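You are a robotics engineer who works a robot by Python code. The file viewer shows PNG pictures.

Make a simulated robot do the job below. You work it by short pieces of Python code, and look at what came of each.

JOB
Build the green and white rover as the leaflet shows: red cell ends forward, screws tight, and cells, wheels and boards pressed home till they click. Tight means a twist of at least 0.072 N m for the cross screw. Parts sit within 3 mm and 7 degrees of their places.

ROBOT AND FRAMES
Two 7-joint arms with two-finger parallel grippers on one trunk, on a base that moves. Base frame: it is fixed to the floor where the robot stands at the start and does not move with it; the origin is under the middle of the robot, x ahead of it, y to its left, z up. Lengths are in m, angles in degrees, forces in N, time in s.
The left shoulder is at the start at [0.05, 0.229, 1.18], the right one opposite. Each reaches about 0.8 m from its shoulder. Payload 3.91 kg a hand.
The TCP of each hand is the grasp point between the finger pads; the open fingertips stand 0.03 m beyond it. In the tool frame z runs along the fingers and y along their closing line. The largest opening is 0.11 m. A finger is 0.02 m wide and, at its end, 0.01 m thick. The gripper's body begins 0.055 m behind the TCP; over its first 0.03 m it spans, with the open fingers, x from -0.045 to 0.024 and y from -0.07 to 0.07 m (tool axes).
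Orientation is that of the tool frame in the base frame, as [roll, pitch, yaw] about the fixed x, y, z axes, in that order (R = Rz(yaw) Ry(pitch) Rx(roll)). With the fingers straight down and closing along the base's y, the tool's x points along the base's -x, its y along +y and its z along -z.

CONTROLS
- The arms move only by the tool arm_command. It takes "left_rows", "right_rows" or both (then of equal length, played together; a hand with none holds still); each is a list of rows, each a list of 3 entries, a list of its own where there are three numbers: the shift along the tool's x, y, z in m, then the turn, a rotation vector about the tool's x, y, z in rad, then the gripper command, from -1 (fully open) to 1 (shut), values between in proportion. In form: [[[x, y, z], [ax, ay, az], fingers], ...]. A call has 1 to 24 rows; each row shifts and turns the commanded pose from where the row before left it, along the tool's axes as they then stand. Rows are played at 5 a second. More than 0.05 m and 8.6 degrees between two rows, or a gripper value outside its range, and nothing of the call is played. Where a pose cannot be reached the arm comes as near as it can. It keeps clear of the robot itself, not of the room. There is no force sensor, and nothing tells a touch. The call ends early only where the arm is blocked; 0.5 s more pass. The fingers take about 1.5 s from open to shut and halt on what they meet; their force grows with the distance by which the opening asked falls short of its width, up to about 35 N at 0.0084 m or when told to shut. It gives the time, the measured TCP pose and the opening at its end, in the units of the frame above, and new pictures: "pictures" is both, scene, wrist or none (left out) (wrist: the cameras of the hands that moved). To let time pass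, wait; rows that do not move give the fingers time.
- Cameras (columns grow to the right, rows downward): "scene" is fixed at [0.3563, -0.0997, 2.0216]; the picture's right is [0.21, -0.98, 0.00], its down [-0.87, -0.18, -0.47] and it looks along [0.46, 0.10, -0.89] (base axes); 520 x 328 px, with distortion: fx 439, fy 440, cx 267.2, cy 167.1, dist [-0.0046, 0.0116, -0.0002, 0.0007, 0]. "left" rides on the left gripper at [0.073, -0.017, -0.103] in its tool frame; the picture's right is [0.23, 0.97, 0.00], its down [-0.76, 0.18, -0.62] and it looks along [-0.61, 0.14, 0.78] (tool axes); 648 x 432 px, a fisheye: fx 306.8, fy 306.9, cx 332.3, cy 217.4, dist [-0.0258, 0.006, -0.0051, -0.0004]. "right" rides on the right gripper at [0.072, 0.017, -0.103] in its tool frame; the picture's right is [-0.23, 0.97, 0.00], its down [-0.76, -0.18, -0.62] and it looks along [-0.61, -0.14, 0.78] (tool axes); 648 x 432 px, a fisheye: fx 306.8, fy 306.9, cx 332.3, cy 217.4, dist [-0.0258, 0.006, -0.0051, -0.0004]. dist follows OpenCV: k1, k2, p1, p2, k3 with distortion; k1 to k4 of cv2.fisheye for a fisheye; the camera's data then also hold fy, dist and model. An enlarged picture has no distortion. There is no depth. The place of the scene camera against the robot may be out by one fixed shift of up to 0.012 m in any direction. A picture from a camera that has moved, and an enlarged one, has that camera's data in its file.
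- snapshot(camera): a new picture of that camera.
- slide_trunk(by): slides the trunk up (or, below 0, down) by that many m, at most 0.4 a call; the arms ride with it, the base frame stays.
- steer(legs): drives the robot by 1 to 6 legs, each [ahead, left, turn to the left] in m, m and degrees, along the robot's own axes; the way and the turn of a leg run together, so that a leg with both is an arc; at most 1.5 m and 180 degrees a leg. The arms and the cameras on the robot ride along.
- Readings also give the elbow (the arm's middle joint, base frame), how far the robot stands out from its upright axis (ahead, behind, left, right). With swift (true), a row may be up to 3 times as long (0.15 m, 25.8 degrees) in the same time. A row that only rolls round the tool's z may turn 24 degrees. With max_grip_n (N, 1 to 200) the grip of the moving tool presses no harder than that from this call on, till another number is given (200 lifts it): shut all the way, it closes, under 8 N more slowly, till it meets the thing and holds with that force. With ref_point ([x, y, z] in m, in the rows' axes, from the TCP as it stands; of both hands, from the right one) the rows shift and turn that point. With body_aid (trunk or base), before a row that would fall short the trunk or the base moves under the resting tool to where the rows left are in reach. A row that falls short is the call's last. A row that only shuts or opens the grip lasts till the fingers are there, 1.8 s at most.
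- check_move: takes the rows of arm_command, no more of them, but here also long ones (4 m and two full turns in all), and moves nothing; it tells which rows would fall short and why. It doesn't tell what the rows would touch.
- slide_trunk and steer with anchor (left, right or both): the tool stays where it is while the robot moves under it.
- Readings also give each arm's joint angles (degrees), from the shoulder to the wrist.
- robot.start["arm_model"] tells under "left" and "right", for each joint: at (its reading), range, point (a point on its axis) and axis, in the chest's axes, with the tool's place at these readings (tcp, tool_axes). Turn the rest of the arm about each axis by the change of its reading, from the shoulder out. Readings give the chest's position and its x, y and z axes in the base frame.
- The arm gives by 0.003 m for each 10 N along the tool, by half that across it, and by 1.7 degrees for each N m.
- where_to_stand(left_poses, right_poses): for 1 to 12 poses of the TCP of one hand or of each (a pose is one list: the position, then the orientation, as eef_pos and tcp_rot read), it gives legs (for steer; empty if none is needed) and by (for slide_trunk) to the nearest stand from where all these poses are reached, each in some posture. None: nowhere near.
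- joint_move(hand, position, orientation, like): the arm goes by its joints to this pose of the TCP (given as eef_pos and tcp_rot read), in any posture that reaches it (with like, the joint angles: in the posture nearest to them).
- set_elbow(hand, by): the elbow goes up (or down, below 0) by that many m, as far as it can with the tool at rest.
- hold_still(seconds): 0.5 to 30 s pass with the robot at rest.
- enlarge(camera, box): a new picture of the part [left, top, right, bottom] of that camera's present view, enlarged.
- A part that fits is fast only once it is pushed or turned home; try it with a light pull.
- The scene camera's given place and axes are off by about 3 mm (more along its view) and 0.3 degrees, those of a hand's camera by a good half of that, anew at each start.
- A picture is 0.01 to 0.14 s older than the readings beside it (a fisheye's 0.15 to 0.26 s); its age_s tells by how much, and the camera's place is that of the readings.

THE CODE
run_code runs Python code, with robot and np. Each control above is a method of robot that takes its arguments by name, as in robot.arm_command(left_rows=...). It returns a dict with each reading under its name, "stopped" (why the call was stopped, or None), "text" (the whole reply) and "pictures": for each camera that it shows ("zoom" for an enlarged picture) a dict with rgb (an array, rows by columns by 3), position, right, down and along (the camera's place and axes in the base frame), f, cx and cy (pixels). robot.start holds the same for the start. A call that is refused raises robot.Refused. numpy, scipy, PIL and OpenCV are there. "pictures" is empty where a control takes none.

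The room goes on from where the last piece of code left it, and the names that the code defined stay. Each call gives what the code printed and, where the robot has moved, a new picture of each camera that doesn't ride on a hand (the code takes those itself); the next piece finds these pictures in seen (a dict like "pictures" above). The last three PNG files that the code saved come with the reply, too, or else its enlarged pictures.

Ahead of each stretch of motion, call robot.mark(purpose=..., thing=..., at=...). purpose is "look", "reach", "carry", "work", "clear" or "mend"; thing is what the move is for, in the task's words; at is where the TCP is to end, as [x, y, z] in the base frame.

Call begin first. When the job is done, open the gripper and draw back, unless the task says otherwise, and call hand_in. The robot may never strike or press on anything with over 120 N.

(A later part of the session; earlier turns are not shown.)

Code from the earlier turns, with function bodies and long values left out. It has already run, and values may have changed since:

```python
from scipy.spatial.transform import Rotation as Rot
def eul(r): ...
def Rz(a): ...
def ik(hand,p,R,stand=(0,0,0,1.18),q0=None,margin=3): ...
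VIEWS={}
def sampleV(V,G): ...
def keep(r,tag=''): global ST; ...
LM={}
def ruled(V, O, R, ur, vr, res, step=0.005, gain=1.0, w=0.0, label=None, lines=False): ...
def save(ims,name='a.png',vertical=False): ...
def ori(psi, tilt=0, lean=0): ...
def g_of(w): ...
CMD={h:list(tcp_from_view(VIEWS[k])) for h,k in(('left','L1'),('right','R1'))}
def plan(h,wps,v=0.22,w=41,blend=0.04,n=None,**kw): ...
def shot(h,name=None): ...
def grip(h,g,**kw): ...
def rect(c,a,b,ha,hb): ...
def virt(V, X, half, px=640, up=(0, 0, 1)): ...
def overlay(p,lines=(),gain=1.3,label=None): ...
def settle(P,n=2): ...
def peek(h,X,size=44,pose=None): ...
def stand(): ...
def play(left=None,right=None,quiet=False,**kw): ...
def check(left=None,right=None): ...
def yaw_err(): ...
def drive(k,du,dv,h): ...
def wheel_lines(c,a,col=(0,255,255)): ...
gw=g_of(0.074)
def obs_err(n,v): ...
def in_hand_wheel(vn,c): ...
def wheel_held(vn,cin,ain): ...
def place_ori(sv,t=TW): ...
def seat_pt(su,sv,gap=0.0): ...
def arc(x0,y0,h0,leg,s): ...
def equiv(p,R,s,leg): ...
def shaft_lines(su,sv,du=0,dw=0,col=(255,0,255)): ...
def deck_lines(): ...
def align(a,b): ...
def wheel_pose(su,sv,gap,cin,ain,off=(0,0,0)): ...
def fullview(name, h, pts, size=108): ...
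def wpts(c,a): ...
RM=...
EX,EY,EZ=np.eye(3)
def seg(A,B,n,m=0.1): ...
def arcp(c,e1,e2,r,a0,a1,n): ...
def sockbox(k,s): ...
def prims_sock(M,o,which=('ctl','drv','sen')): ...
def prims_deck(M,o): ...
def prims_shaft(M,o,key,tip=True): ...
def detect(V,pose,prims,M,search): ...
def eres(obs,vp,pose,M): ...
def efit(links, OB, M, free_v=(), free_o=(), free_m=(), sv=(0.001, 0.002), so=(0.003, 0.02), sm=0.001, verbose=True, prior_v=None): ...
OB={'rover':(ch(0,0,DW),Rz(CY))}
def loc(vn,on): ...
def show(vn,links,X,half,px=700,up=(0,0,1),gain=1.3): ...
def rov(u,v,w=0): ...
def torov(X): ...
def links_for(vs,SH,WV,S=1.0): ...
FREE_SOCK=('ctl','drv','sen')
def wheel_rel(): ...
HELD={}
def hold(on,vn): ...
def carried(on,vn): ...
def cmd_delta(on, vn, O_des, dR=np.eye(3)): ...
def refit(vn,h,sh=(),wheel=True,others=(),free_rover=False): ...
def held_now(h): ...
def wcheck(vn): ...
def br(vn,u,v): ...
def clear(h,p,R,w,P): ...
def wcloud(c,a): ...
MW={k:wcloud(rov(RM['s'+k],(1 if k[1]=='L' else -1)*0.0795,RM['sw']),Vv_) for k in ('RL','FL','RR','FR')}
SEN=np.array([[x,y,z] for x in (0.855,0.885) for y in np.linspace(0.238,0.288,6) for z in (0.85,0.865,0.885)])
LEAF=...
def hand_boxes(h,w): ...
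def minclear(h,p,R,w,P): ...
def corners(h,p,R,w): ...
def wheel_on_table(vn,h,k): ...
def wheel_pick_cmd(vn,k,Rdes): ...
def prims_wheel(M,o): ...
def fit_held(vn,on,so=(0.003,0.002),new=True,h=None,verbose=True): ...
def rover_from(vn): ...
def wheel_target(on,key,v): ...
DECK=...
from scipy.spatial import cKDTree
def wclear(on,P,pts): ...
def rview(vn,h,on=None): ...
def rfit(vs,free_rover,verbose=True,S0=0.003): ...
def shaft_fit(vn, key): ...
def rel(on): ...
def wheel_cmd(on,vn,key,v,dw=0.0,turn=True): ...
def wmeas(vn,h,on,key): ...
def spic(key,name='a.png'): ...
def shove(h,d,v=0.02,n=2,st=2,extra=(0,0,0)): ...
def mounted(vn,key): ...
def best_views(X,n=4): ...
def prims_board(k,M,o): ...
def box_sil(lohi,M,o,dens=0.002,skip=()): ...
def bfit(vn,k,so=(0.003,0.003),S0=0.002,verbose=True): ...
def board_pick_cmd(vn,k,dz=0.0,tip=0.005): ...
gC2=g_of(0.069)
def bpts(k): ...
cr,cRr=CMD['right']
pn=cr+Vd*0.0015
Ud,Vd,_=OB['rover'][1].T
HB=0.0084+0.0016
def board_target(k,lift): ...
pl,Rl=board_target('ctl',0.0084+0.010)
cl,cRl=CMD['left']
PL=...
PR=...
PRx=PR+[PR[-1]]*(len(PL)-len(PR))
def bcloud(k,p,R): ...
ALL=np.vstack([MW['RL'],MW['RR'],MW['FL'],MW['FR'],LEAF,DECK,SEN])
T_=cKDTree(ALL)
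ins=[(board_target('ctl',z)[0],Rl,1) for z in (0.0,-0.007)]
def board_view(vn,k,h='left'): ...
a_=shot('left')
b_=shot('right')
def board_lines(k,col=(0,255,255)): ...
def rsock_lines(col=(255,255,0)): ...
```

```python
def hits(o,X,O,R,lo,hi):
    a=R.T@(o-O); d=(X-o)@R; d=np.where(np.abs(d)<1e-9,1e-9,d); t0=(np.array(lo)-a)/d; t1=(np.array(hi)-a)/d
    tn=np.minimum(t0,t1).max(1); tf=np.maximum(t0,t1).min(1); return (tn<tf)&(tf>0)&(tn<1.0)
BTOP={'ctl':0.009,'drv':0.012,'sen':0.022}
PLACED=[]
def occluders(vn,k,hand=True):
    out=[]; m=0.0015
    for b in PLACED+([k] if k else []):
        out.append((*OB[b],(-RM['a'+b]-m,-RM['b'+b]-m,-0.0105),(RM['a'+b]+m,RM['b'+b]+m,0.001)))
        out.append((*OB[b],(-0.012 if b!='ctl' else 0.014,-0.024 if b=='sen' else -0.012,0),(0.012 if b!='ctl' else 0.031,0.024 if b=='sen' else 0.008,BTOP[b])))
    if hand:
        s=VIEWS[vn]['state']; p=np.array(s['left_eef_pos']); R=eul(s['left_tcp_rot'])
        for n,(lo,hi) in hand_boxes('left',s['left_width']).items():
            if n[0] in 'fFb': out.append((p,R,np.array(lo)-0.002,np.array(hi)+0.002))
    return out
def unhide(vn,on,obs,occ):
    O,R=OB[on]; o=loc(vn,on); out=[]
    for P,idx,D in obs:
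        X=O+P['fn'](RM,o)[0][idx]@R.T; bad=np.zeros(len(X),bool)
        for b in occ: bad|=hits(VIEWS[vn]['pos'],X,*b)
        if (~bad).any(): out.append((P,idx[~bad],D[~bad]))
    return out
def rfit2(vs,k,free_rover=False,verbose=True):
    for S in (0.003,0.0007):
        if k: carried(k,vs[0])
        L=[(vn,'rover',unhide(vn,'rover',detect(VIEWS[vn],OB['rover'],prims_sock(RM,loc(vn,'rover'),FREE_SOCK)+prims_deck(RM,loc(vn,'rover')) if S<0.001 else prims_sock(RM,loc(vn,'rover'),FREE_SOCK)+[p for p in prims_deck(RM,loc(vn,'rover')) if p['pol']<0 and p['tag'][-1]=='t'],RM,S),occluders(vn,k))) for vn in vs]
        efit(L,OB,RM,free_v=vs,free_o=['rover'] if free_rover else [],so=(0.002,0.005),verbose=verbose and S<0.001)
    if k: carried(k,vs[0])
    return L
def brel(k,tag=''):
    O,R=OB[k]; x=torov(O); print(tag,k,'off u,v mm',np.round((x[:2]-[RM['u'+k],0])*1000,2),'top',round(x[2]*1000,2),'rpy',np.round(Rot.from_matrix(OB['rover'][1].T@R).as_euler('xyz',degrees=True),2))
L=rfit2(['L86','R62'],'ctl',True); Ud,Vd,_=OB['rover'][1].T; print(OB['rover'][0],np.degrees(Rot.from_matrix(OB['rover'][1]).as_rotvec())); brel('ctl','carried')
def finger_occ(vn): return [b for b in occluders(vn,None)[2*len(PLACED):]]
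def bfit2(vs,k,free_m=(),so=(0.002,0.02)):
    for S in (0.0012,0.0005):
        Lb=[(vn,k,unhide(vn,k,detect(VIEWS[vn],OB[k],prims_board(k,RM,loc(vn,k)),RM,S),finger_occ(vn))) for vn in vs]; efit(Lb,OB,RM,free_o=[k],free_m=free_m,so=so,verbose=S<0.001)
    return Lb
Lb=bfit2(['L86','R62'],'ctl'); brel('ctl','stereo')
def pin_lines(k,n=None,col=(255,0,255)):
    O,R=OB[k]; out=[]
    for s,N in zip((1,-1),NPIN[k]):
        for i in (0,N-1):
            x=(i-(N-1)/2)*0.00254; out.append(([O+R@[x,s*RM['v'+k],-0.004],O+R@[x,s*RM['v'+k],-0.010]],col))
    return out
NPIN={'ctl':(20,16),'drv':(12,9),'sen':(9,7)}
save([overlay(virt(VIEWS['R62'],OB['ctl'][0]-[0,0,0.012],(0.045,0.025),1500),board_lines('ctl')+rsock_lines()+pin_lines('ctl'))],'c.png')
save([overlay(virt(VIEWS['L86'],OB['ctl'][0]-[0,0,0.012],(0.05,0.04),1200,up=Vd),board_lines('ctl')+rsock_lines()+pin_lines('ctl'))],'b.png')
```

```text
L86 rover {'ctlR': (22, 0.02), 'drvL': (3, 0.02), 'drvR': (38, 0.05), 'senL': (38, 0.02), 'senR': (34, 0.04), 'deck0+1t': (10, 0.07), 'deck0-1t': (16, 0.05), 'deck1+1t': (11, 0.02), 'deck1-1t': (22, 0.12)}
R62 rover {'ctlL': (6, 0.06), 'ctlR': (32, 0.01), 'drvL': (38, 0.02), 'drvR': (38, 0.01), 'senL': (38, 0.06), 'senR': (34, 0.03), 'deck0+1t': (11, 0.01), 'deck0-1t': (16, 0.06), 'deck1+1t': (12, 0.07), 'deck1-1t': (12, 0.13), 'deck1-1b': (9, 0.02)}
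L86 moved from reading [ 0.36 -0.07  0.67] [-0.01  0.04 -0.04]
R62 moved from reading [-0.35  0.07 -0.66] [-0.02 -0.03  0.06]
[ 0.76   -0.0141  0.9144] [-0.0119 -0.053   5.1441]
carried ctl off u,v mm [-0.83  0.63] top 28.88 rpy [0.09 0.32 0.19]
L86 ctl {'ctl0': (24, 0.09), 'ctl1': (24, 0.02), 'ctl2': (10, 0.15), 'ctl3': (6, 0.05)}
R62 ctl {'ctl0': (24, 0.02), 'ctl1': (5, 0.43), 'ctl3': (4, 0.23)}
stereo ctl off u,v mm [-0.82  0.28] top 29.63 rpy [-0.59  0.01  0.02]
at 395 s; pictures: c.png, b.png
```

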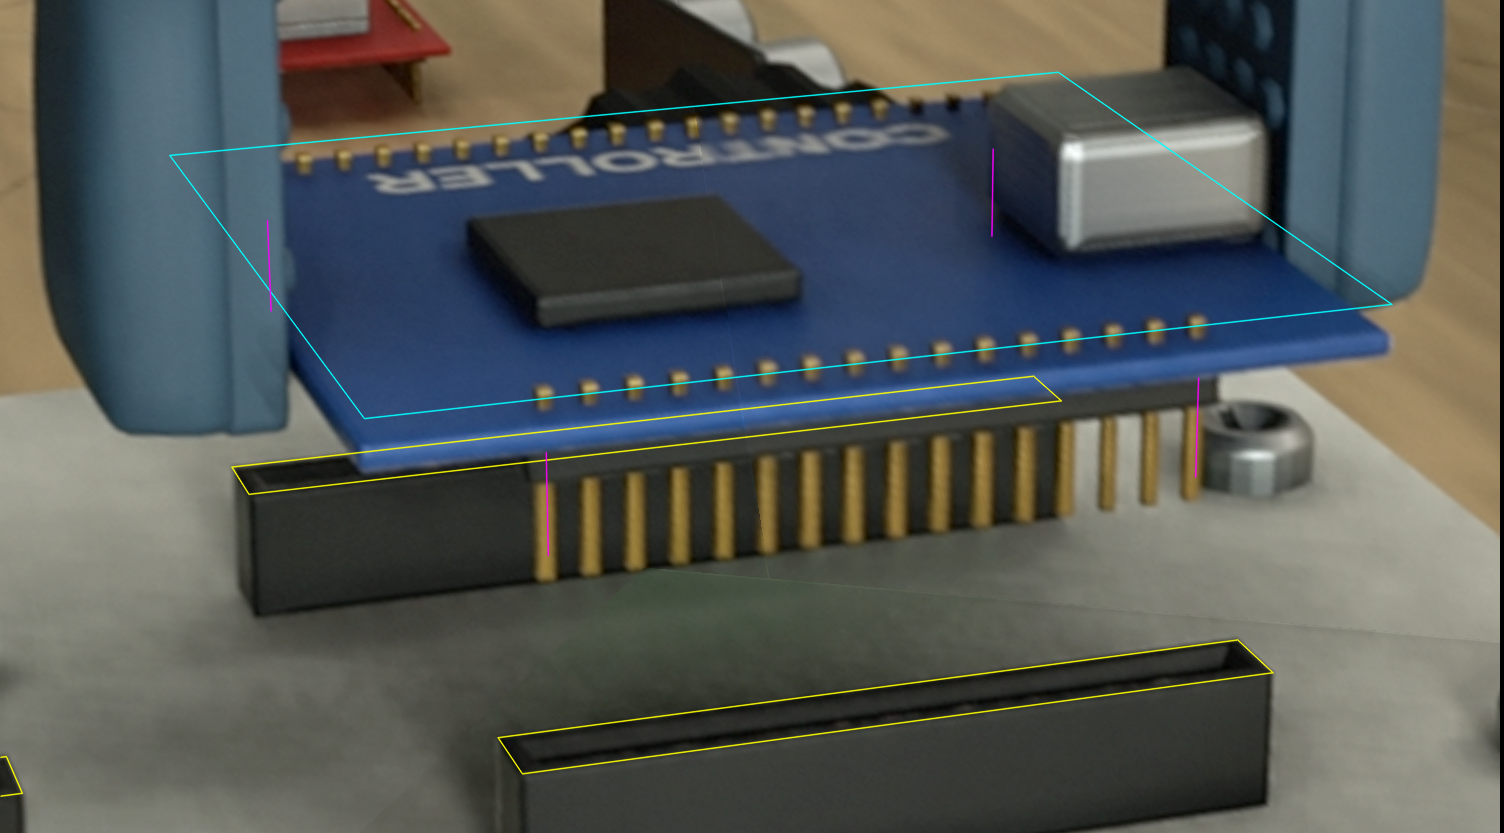

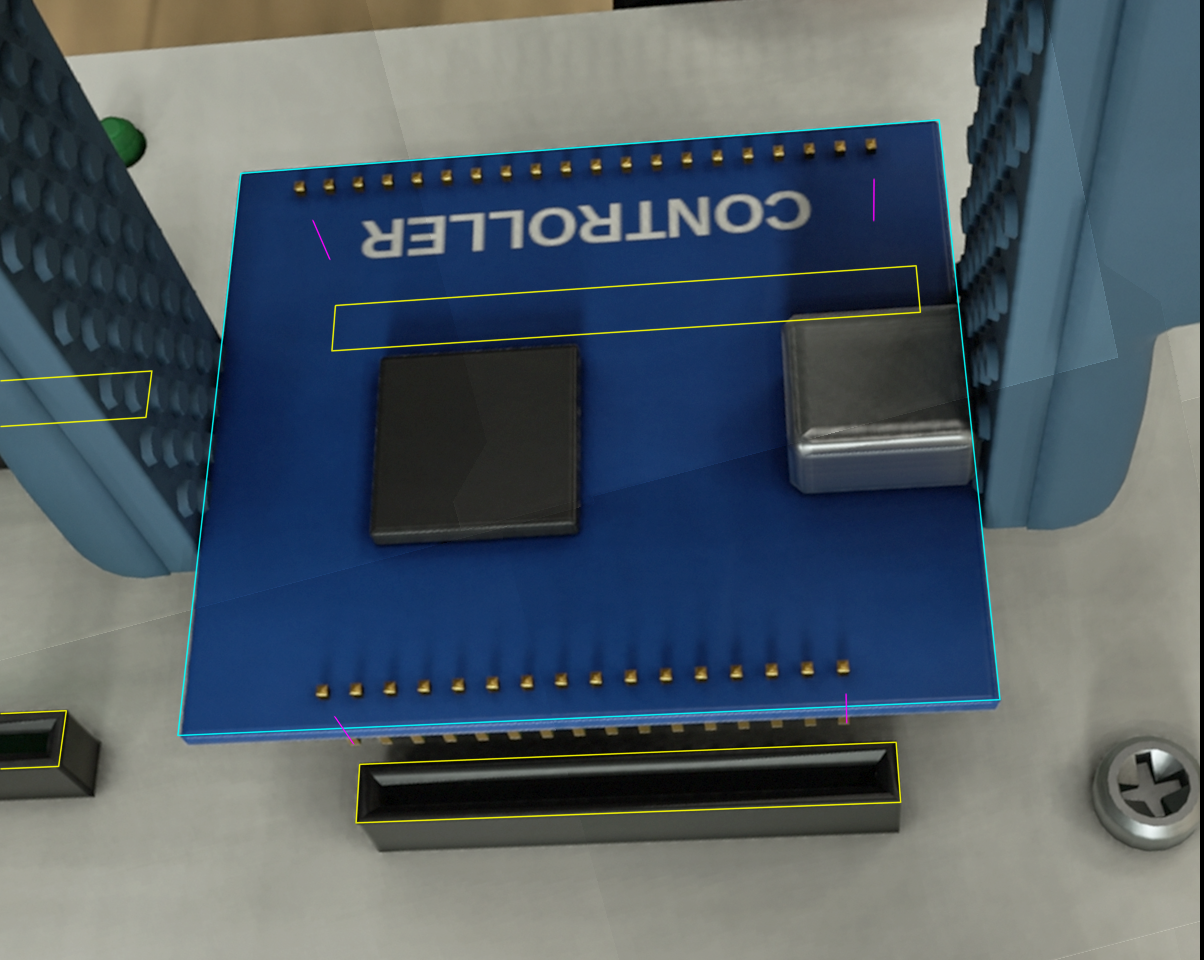

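```python
RM.update(pitch=0.00254,hp=0.0005)
def pin_xyz(k,M): return np.array([[(i-(N-1)/2)*M['pitch'],s*M['v'+k],M['hp']] for s,N in zip((1,-1),NPIN[k]) for i in range(N)])
def detect_pins(vn,k,rows=(1,-1),half=0.0011,occ=()):
    V=VIEWS[vn]; O,R=OB[k]; X=pin_xyz(k,RM); idx=[]; D=[]
    bad=np.zeros(len(X),bool)
    for b in occ: bad|=hits(V['pos'],O+X@R.T,*b)
    for i,x in enumerate(X):
        if np.sign(x[1]) not in rows or bad[i]: continue
        c=O+R@x; r=c-V['pos']; r/=np.linalg.norm(r); e1=R[:,0]-r*(r@R[:,0]); e1/=np.linalg.norm(e1); e2=np.cross(r,e1); ok=True
        for it in range(3):
            s=np.linspace(-half,half,33); G=c+s[None,:,None]*e1+s[:,None,None]*e2; im=sampleV(V,G).astype(float)
            g=(im[...,0]+im[...,1])/2-im[...,2] if k=='ctl' else im[...,1]-0.5*im[...,2] if k=='drv' else im[...,0]-0.6*im[...,2]
            bg=np.percentile(g,25); pk=np.percentile(g,95); w=np.clip((g-bg)/(0.4*(pk-bg)+1e-9)-0.4,0,1)
            if pk-bg<12 or not 0.06<w.mean()<0.55: ok=False; break
            c=c+(w*s[None,:]).sum()/w.sum()*e1+(w*s[:,None]).sum()/w.sum()*e2
        if ok: idx.append(i); y=c-V['pos']; D.append(V['R'].T@y/np.linalg.norm(y))
    if not idx: return []
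    idx=np.array(idx); D=np.array(D); o=loc(vn,k); r=o/np.linalg.norm(o); t2=np.cross(r,EX)
    return [(dict(tag='pin'+n,fn=lambda M,o,t=t:(pin_xyz(k,M),np.tile(t,(len(X),1)))),idx,D) for n,t in(('v',EX),('u',t2))]
carried('ctl','L86'); O,R=OB['ctl']; r=O-VIEWS['L86']['pos']; OB['ctl']=(O+r/np.linalg.norm(r)*0.001,R)
for it in range(2):
    Lp=[('L86','ctl',detect_pins('L86','ctl',occ=finger_occ('L86'))),('R62','ctl',detect_pins('R62','ctl',rows=(-1,),occ=finger_occ('R62')))]
    efit(Lp,OB,RM,free_o=['ctl'],free_m=['pitch'],so=(0.002,0.02),verbose=it==1); brel('ctl','pins')
print(RM['pitch']*1000,np.round(np.sqrt(np.diag(efit.cov))*[1000,1000,1000,57,57,57,1000],3))
save([overlay(virt(VIEWS['R62'],OB['ctl'][0]-[0,0,0.012],(0.045,0.02),1500),board_lines('ctl')+rsock_lines()+pin_lines('ctl'))],'c.png')
save([show('L86',Lp,OB['ctl'][0],(0.04,0.032),1200,up=Vd)],'b.png')
```

```text
pins ctl off u,v mm [-0.99  1.09] top 28.26 rpy [0.12 0.2  0.12]
L86 ctl {'pinv': (36, 0.02), 'pinu': (36, 0.01)}
R62 ctl {'pinv': (16, 0.03), 'pinu': (16, 0.26)}
pins ctl off u,v mm [-0.99  1.09] top 28.26 rpy [0.12 0.2  0.12]
2.542120511870068 [0.02  0.034 0.042 0.065 0.103 0.042 0.003]
at 395 s; pictures: c.png, b.png
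```

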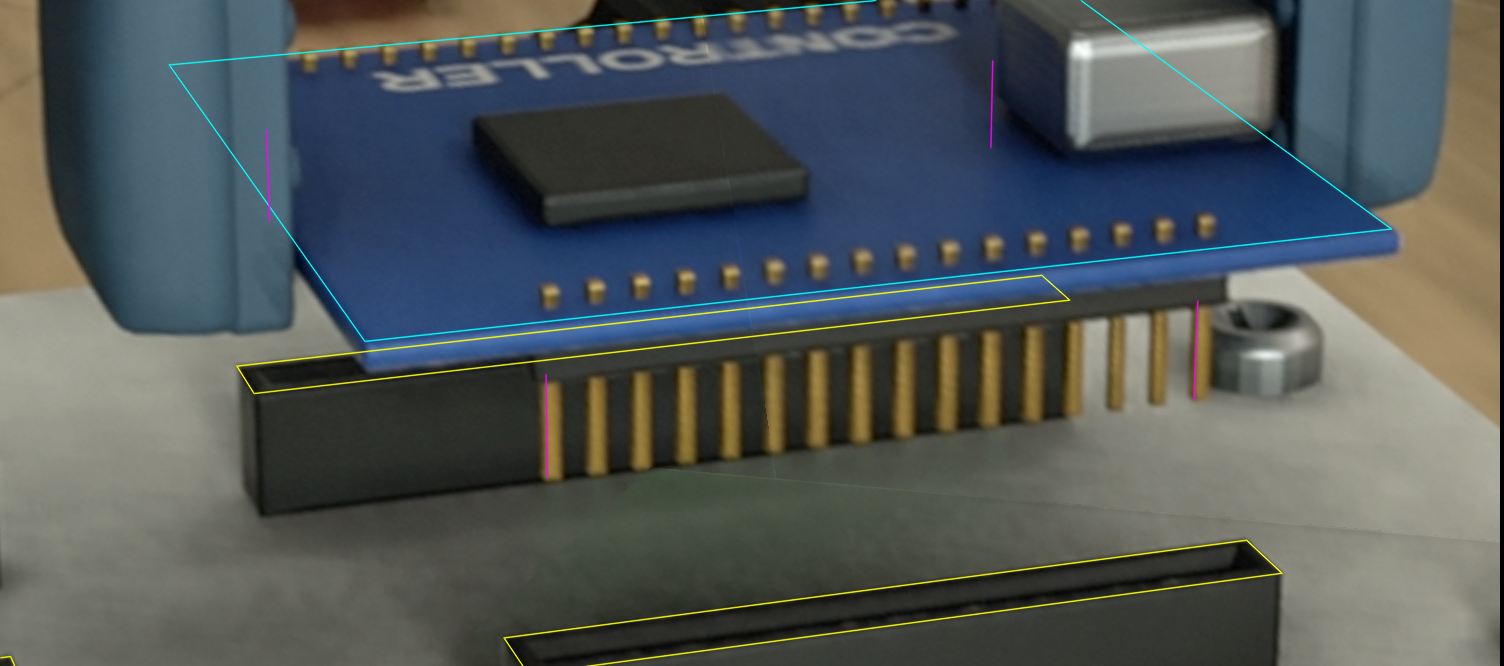

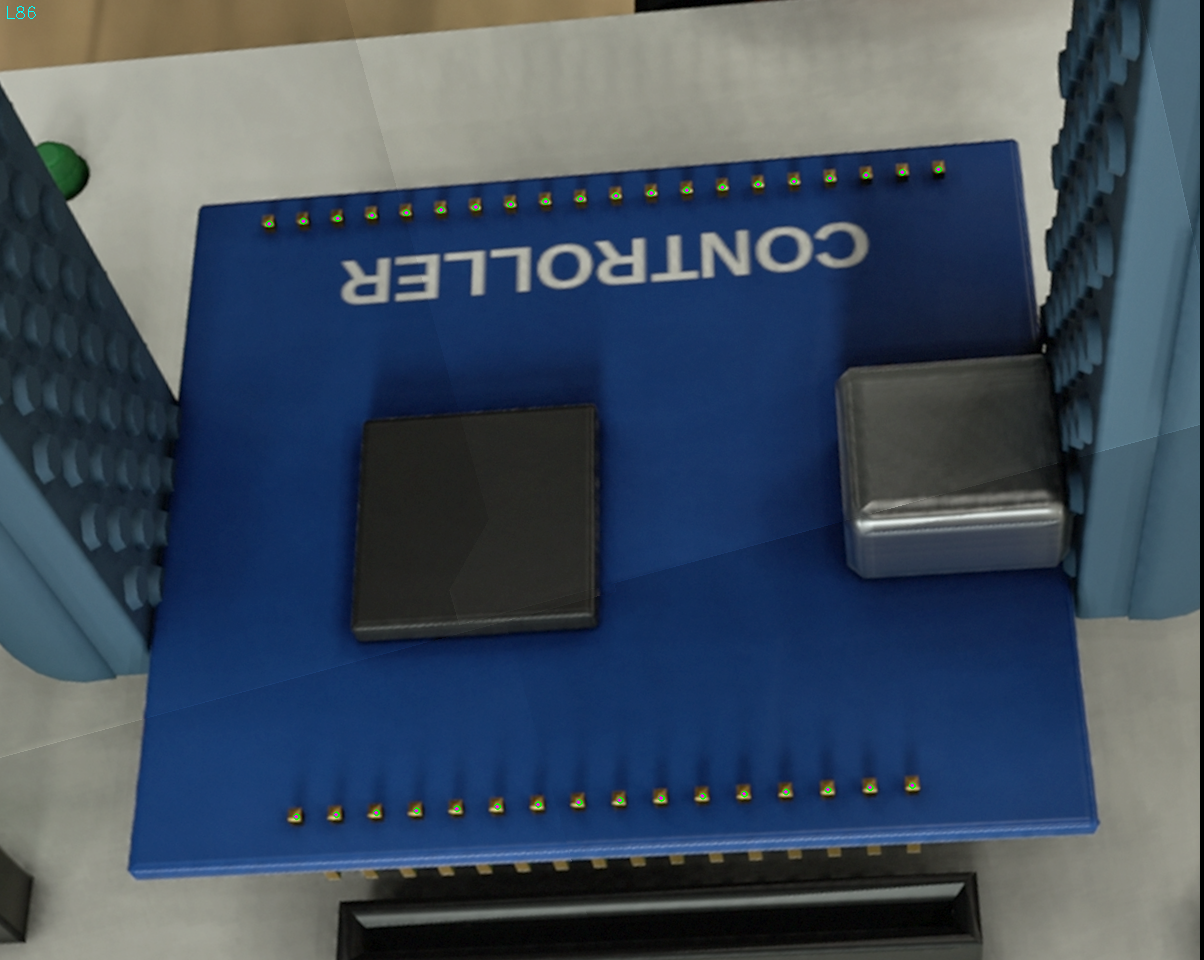

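```python
O,R=OB['ctl']; OB['ctl']=(O+Ud*0.0001-Vd*0.00025-[0,0,0.0001],R); hold('ctl','L86')
def board_cmd(k,vn,top,turn=True):
    dR=OB['rover'][1]@OB[k][1].T if turn else np.eye(3); return cmd_delta(k,vn,rov(RM['u'+k],0,top),dR)
p,R=board_cmd('ctl','L86',0.0205); print(np.round((p-CMD['left'][0])*1000,2))
robot.mark(purpose='carry',thing='controller board',at=p.tolist())
play(left=settle([(p+[0,0,0.004],R,1),(p,R,1)]))
def bmeas(vn,k,rn=None,pic=True):
    board_view(vn,k); rfit2([vn],k,verbose=False); brel(k,vn)
    Lp=detect_pins(vn,k,occ=finger_occ(vn)); print('   pins vs in-hand model',[float(np.round(np.median(r)*1000,2)) for r in eres(Lp,(VIEWS[vn]['pos'],VIEWS[vn]['R']),OB[k],RM)],'rover z shift',round((rover_from(vn)[0]-OB['rover'][0])[2]*1000,1))
    if pic:
        X=rov(RM['u'+k],-RM['v'+k],0.012); V=peek('right',[X+Ud*d for d in(-0.02,0.02)],size=60,pose='R62'); VIEWS[rn or 'Rtmp']=V
        save([overlay(virt(V,X,(0.045,0.02),1300),rsock_lines())],'c.png')
bmeas('L87','ctl')
```

```text
ctl in hand [-0.06 -0.05 25.41] y axis [-1.     -0.0014 -0.0039]
[ 0.88 -0.71 -7.65]
left t 395.9 pos [ 0.805  -0.0101  0.9602] err mm [-1.3 -1.   0.1] rot err [ 0.1   0.16 -0.39] w 0.0587 q [94.5, -17.8, -103.7, 55.4, -77.6, 79.9, -29.1]
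L87 18 tiles
L87 ctl off u,v mm [-0.57  0.5 ] top 19.79 rpy [-0.2  -0.29 -0.33]
   pins vs in-hand model [-0.28, -0.11] rover z shift 0.0
at 396 s; pictures: scene, c.png
```

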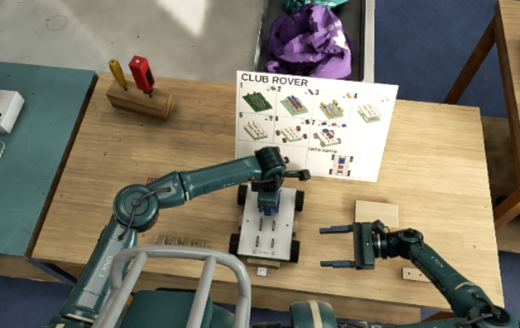

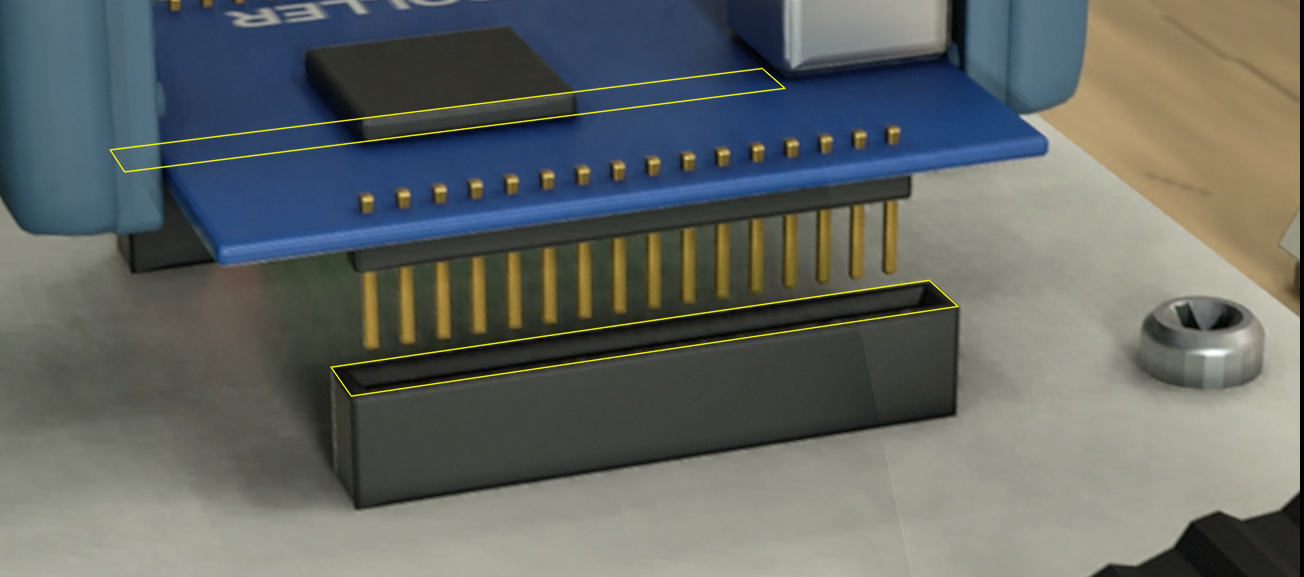

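```python
p=CMD['left'][0]+Ud*0.0008-Vd*0.0006; R=Rz(0.2)@CMD['left'][1]
robot.mark(purpose='work',thing='controller board',at=(p-[0,0,0.006]).tolist())
play(left=settle([(p-[0,0,0.0005],R,1),(p-[0,0,0.003],R,1),(p-[0,0,0.0058],R,1)]))
bmeas('L88','ctl')
```

```text
left t 397.0 pos [ 0.8066 -0.0095  0.9535] err mm [-0.5  0.1 -0.8] rot err [ 0.1   0.16 -0.49] w 0.0587 q [93.8, -18.2, -104.1, 54.7, -77.9, 79.5, -29.3]
L88 18 tiles
L88 ctl off u,v mm [ 0.16 -0.12] top 14.1 rpy [-0.04 -0.05 -0.31]
   pins vs in-hand model [-0.27, -0.1] rover z shift -0.8
at 397 s; pictures: scene, c.png
```

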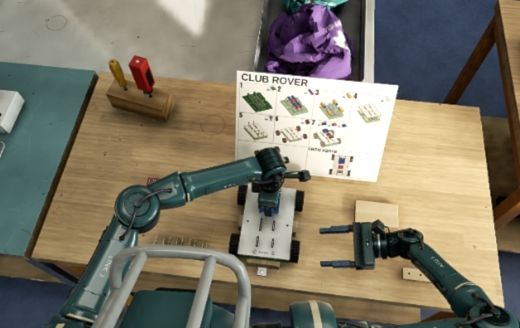

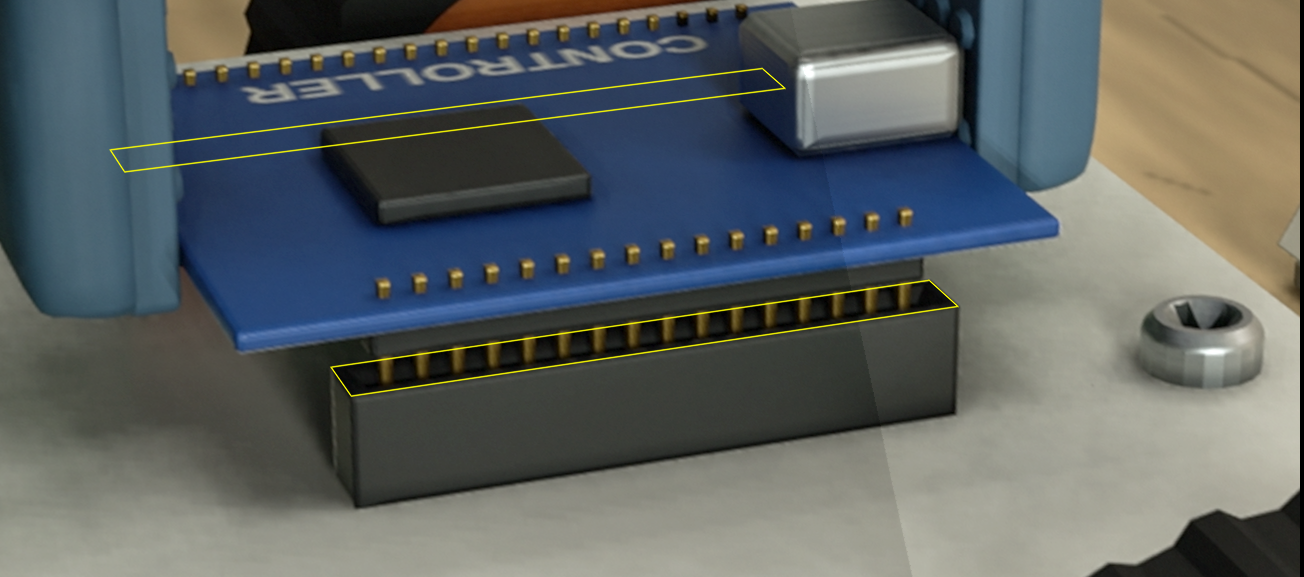

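```python
robot.mark(purpose='work',thing='controller board',at=(CMD['left'][0]-[0,0,0.002]).tolist())
shove('left',[0,0,-0.0082],v=0.02,n=3)
bmeas('L89','ctl')
```

```text
left t 398.3 pos [ 0.8061 -0.0115  0.9525] err mm [-1.  -1.9  6.4] rot err [ 0.2   0.17 -0.49] w 0.0587 q [93.5, -18.5, -104.3, 54.2, -78.0, 79.6, -29.6]
L89 18 tiles
L89 ctl off u,v mm [ 0.12 -0.15] top 12.59 rpy [ 0.1  -0.08 -0.36]
   pins vs in-hand model [-0.29, -0.1] rover z shift -0.7
at 398 s; pictures: scene, c.png
```

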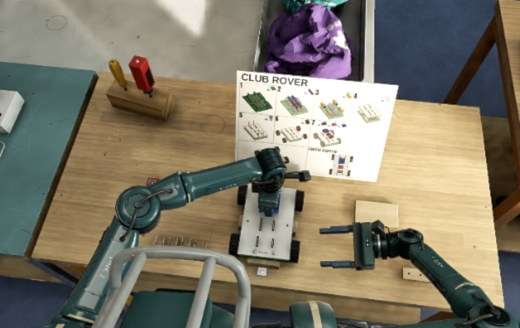

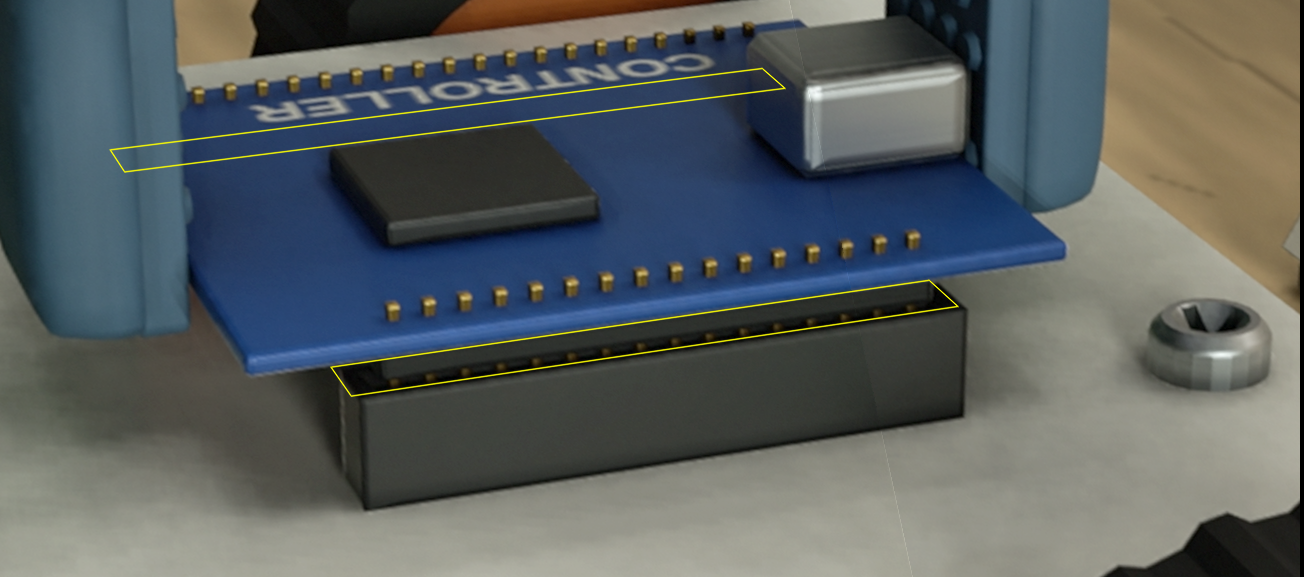

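```python
robot.mark(purpose='work',thing='controller board',at=(CMD['left'][0]+[0,0,0.0095]).tolist())
shove('left',[0,0,0.0097],v=0.015,n=3)
bmeas('L90','ctl')
```

```text
left t 399.8 pos [ 0.8045 -0.0115  0.9536] err mm [-2.6 -1.9 -2.2] rot err [ 0.22 -0.03 -0.59] w 0.0587 q [93.8, -18.1, -104.2, 54.9, -78.1, 79.4, -29.2]
L90 18 tiles
L90 ctl off u,v mm [ 0.09 -0.16] top 12.69 rpy [ 0.11 -0.04 -0.37]
   pins vs in-hand model [-0.29, -0.1] rover z shift 1.0
at 400 s; pictures: scene, c.png
```

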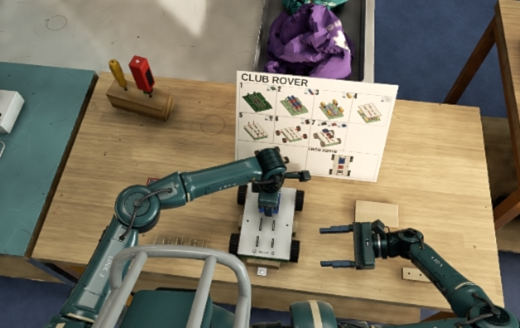

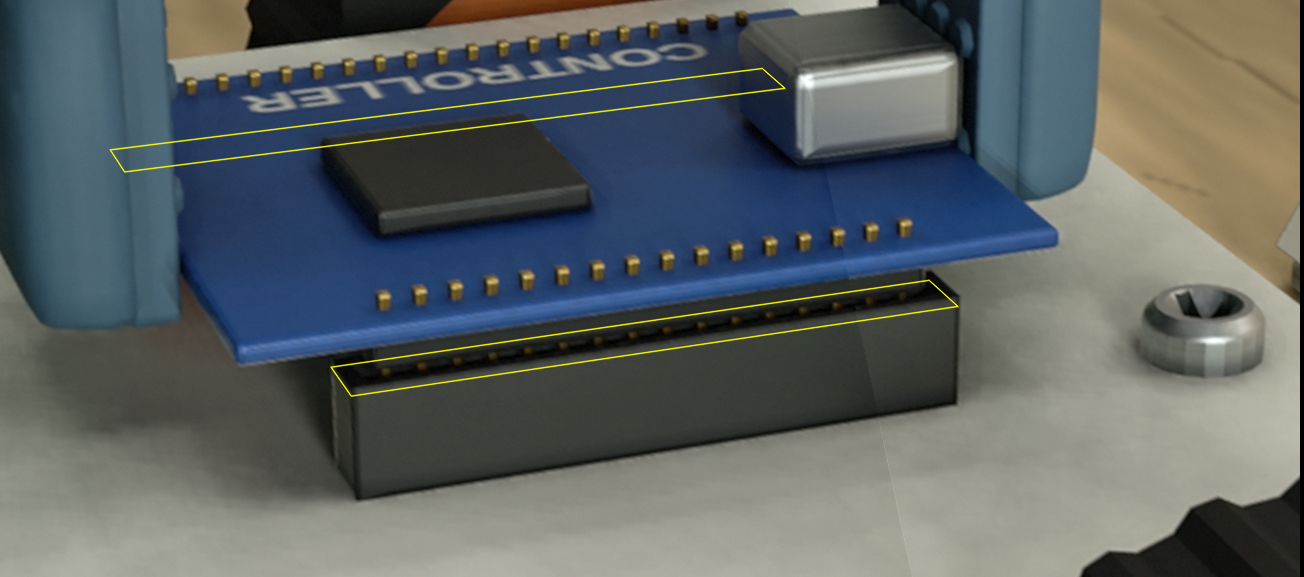

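```python
cl,cRl=CMD['left']; pn=cl-[0,0,0.0028]
robot.mark(purpose='clear',thing='controller board',at=(pn+[0,0,0.05]).tolist())
play(left=[(pn,cRl,1),(pn,cRl,1),(pn,cRl,gC2)],quiet=True)
PLACED.append('ctl'); OB['ctl']=(rov(RM['uctl'],0,0.0126),OB['rover'][1]); FREE_SOCK=('drv','sen')
O,Rb=OB['drv']; yaw=95.0; OB['drv']=(np.array([O[0],O[1],0.8597]),Rz(yaw)); RD=ori(yaw+90,0); pD=OB['drv'][0]+[0,0,0.025+0.035]; gD=g_of(0.048)
PL=plan('left',[(pn+[0,0,0.045],cRl,gC2),(np.array([0.81,0.17,0.995]),ori(140,0),g_of(0.056)),(pD+[0,-0.01,0.04],ori(182,0),gD),(pD,RD,gD)],v_start=0.08,start_len=0.015,v_end=0.1,end_len=0.02)
ALL=np.vstack([MW['RL'],MW['RR'],MW['FL'],MW['FR'],LEAF,SEN]); print(len(PL),[minclear('left',p,R,0.069,ALL)[1] for p,R,g in PL])
robot.mark(purpose='reach',thing='driver board',at=(pD-[0,0,0.035]).tolist())
play(left=settle(PL))
LM['drv']['live']=False
fullview('L91','left',bpts('drv')); Lb=bfit('L91','drv')
O,R=OB['drv']; print(O,np.round(Rot.from_matrix(R).as_euler('xyz',degrees=True),2))
X=rov(RM['uctl'],-RM['vctl'],0.012); V=peek('right',[X+Ud*d for d in(-0.02,0.02)],size=60,pose='R62')
save([ruled(VIEWS['L91'],O,R,(-0.024,0.024),(-0.026,0.026),0.00008,0.005,gain=1.3,w=0.0005),overlay(virt(V,X,(0.045,0.025),900),rsock_lines())],'a.png')
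```

```text
16 [57, 60, 55, 42, 40, 46, 49, 60, 77, 70, 64, 65, 55, 40, 27, 24]
left t 404.4 pos [0.8191 0.3441 0.9203] err mm [-0.7  0.5  0.6] rot err [-0.12  0.19 -0.1 ] w 0.0485 q [97.0, 26.9, -115.6, 72.6, -76.5, 70.8, 31.4]
L91 4 tiles
L91 drv {'drv0': (24, 0.03), 'drv1': (24, 0.01), 'drv2': (24, 0.01), 'drv3': (24, 0.01)}
[0.8195 0.3439 0.8587] [-0.28  0.06 95.1 ]
at 404 s; pictures: scene, a.png
```

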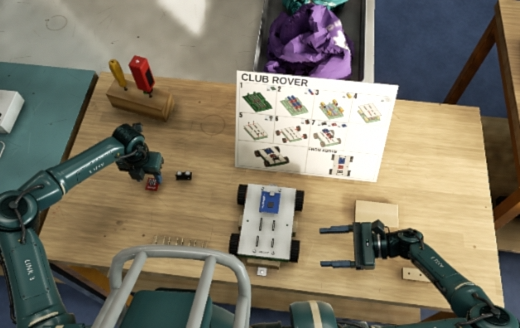

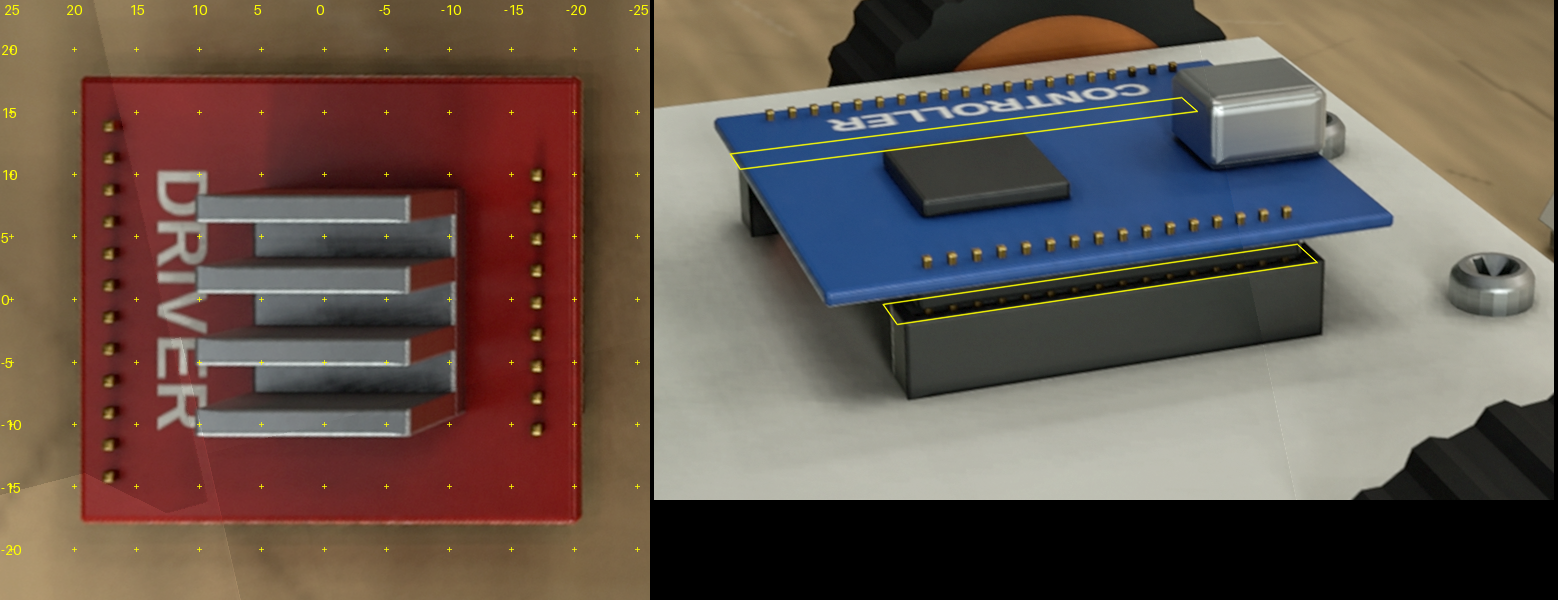

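```python
Lp=[('L91','drv',detect_pins('L91','drv'))]; efit(Lp,OB,RM,free_o=['drv'],so=(0.003,0.003)); print(OB['drv'][0])
pl,Rl=board_pick_cmd('L91','drv',dz=0.0); gD2=g_of(0.045)
robot.mark(purpose='reach',thing='driver board',at=pl.tolist())
play(left=settle(plan('left',[(pl,Rl,gD2)],v=0.06,n=4),2))
fullview('L92','left',bpts('drv')); Lb=bfit('L92','drv',verbose=False)
Lp=[('L92','drv',detect_pins('L92','drv'))]; efit(Lp,OB,RM,free_o=['drv'],so=(0.003,0.003)); hold('drv','L92'); print(np.round(HELD['drv'][2],4))
save([show('L92',Lp,OB['drv'][0],0.04,750)],'a.png')
```

```text
L91 drv {'pinv': (21, 0.01), 'pinu': (21, 0.02)}
[0.8198 0.3438 0.8599]
drv [0.8198 0.3438 0.8599] 95.00599415704202 bias [-1.5  0.5  0.6]
left t 405.7 pos [0.8194 0.3423 0.8841] err mm [-1.8 -1.  -0.2] rot err [-0.23  0.33 -0.22] w 0.0455 q [92.8, 25.4, -116.3, 69.8, -78.1, 67.6, 30.8]
L92 4 tiles
L92 drv {'pinv': (21, 0.01), 'pinu': (21, 0.03)}
drv in hand [ 0.12 -0.55 22.92] y axis [-1.      0.004   0.0083]
[[-0.004  -1.     -0.0083]
 [-1.      0.004   0.0017]
 [-0.0017  0.0083 -1.    ]]
at 406 s; pictures: scene, a.png
```

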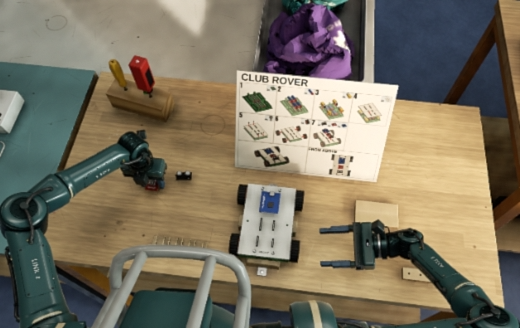

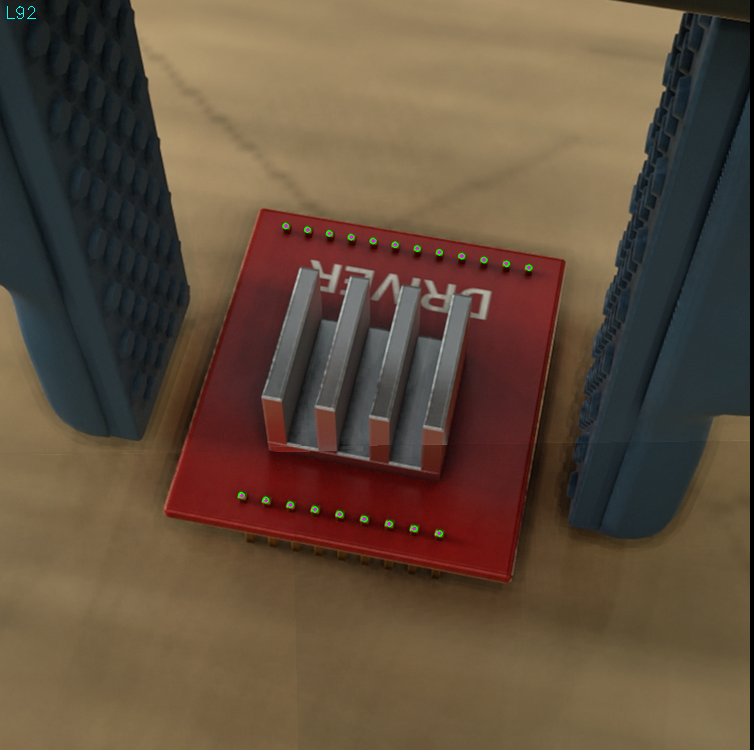

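```python
robot.mark(purpose='reach',thing='driver board',at=pl.tolist())
grip('left',1,max_grip_n=200)
fullview('L93','left',bpts('drv'))
for it in range(2):
    Lp=[('L93','drv',detect_pins('L93','drv'))]; efit(Lp,OB,RM,free_o=['drv'],so=(0.003,0.003),verbose=it==1)
hold('drv','L93'); print(np.round(HELD['drv'][2],4))
assert 0.032<ST['left_width']<0.037
HB=0.0126
pl,Rl=board_target('drv',0.006+0.010); cl,cRl=CMD['left']
PL=plan('left',[(cl+[0,0,0.06],cRl,1),(np.array([0.775,0.17,1.0]),ori(140,0),1),(pl+[0,0.01,0.035],ori(97,0),1),(pl,Rl,1)],v_start=0.08,start_len=0.015,v_end=0.08,end_len=0.02)
CT=np.array([OB['ctl'][0]+OB['ctl'][1]@[x,y,0] for x in np.linspace(-0.03,0.03,13) for y in np.linspace(-0.026,0.026,11)])
ALL=np.vstack([MW['RL'],MW['RR'],MW['FL'],MW['FR'],LEAF,DECK,SEN,CT]); T_=cKDTree(ALL)
c1=[round(T_.query(bcloud('drv',p,R))[0].min()*1000) for p,R,g in PL]; c2=[minclear('left',p,R,0.035,ALL)[1] for p,R,g in PL]; print(c1,c2)
assert min(c1[:-2])>20 and min(c2[:-2])>20
robot.mark(purpose='carry',thing='driver board',at=pl.tolist())
play(left=settle(PL))
board_view('L94','drv'); rview('R63','right')
L=rfit2(['L94','R63'],'drv',True); Ud,Vd,_=OB['rover'][1].T; print(OB['rover'][0],np.degrees(Rot.from_matrix(OB['rover'][1]).as_rotvec())); brel('drv','carried')
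for it in range(2):
    Lp=[('L94','drv',detect_pins('L94','drv',occ=finger_occ('L94'))),('R63','drv',detect_pins('R63','drv',rows=(-1,),occ=finger_occ('R63')))]
    efit(Lp,OB,RM,free_o=['drv'],so=(0.002,0.02),verbose=it==1)
brel('drv','pins')
save([overlay(virt(VIEWS['R63'],OB['drv'][0]-[0,0,0.012],(0.045,0.025),1300),board_lines('drv')+rsock_lines()+pin_lines('drv'))],'c.png')
save([overlay(virt(VIEWS['L94'],OB['drv'][0]-[0,0,0.012],(0.07,0.045),1200,up=Vd),board_lines('drv')+rsock_lines()+pin_lines('drv'))],'b.png')
```

```text
left t 406.5 pos [0.8196 0.3423 0.8847] err mm [-1.6 -1.   0.4] rot err [-0.11  0.04 -0.12] w 0.0351 q [93.0, 25.5, -116.4, 70.2, -78.3, 67.4, 31.2]
L93 4 tiles
L93 drv {'pinv': (21, 0.01), 'pinu': (21, 0.02)}
drv in hand [-0.02  0.01 23.62] y axis [-1.      0.0007 -0.0006]
[[-0.0007 -1.      0.0006]
 [-1.      0.0007  0.0013]
 [-0.0013 -0.0006 -1.    ]]
[42, 42, 40, 41, 51, 62, 74, 93, 78, 64, 50, 52, 42, 39, 31, 17, 9] [30, 34, 37, 47, 60, 68, 79, 93, 85, 74, 57, 53, 48, 42, 32, 17, 10]
left t 410.7 pos [ 0.7414 -0.0157  0.9684] err mm [-2.7 -0.2  1.8] rot err [ 0.12  0.29 -0.3 ] w 0.0351 q [98.3, -12.8, -103.6, 74.7, -77.6, 77.6, -15.5]
L94 16 tiles
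R63 8 tiles
L94 rover {'drvR': (20, 0.02), 'senR': (34, 0.04), 'deck0+1t': (16, 0.02), 'deck0-1t': (12, 0.04), 'deck1+1t': (11, 0.01), 'deck1-1t': (22, 0.09)}
R63 rover {'drvL': (16, 0.05), 'drvR': (38, 0.01), 'senL': (38, 0.06), 'senR': (34, 0.03), 'deck0+1t': (12, 0.02), 'deck0-1t': (16, 0.08), 'deck1+1t': (11, 0.01), 'deck1-1t': (13, 0.11), 'deck1-1b': (9, 0.02)}
L94 moved from reading [0.98 0.05 0.16] [-0.02  0.02  0.26]
R63 moved from reading [-0.97 -0.06 -0.14] [ 0.01 -0.03 -0.22]
[ 0.7602 -0.0132  0.9144] [0.0635 0.0132 5.0618]
carried drv off u,v mm [-2.37  0.29] top 30.21 rpy [0.07 0.26 0.11]
L94 drv {'pinv': (20, 0.02), 'pinu': (20, 0.02)}
R63 drv {'pinv': (9, 0.01), 'pinu': (9, 0.06)}
pins drv off u,v mm [-2.33  0.58] top 29.55 rpy [0.69 0.18 0.14]
at 411 s; pictures: scene, c.png, b.png
```

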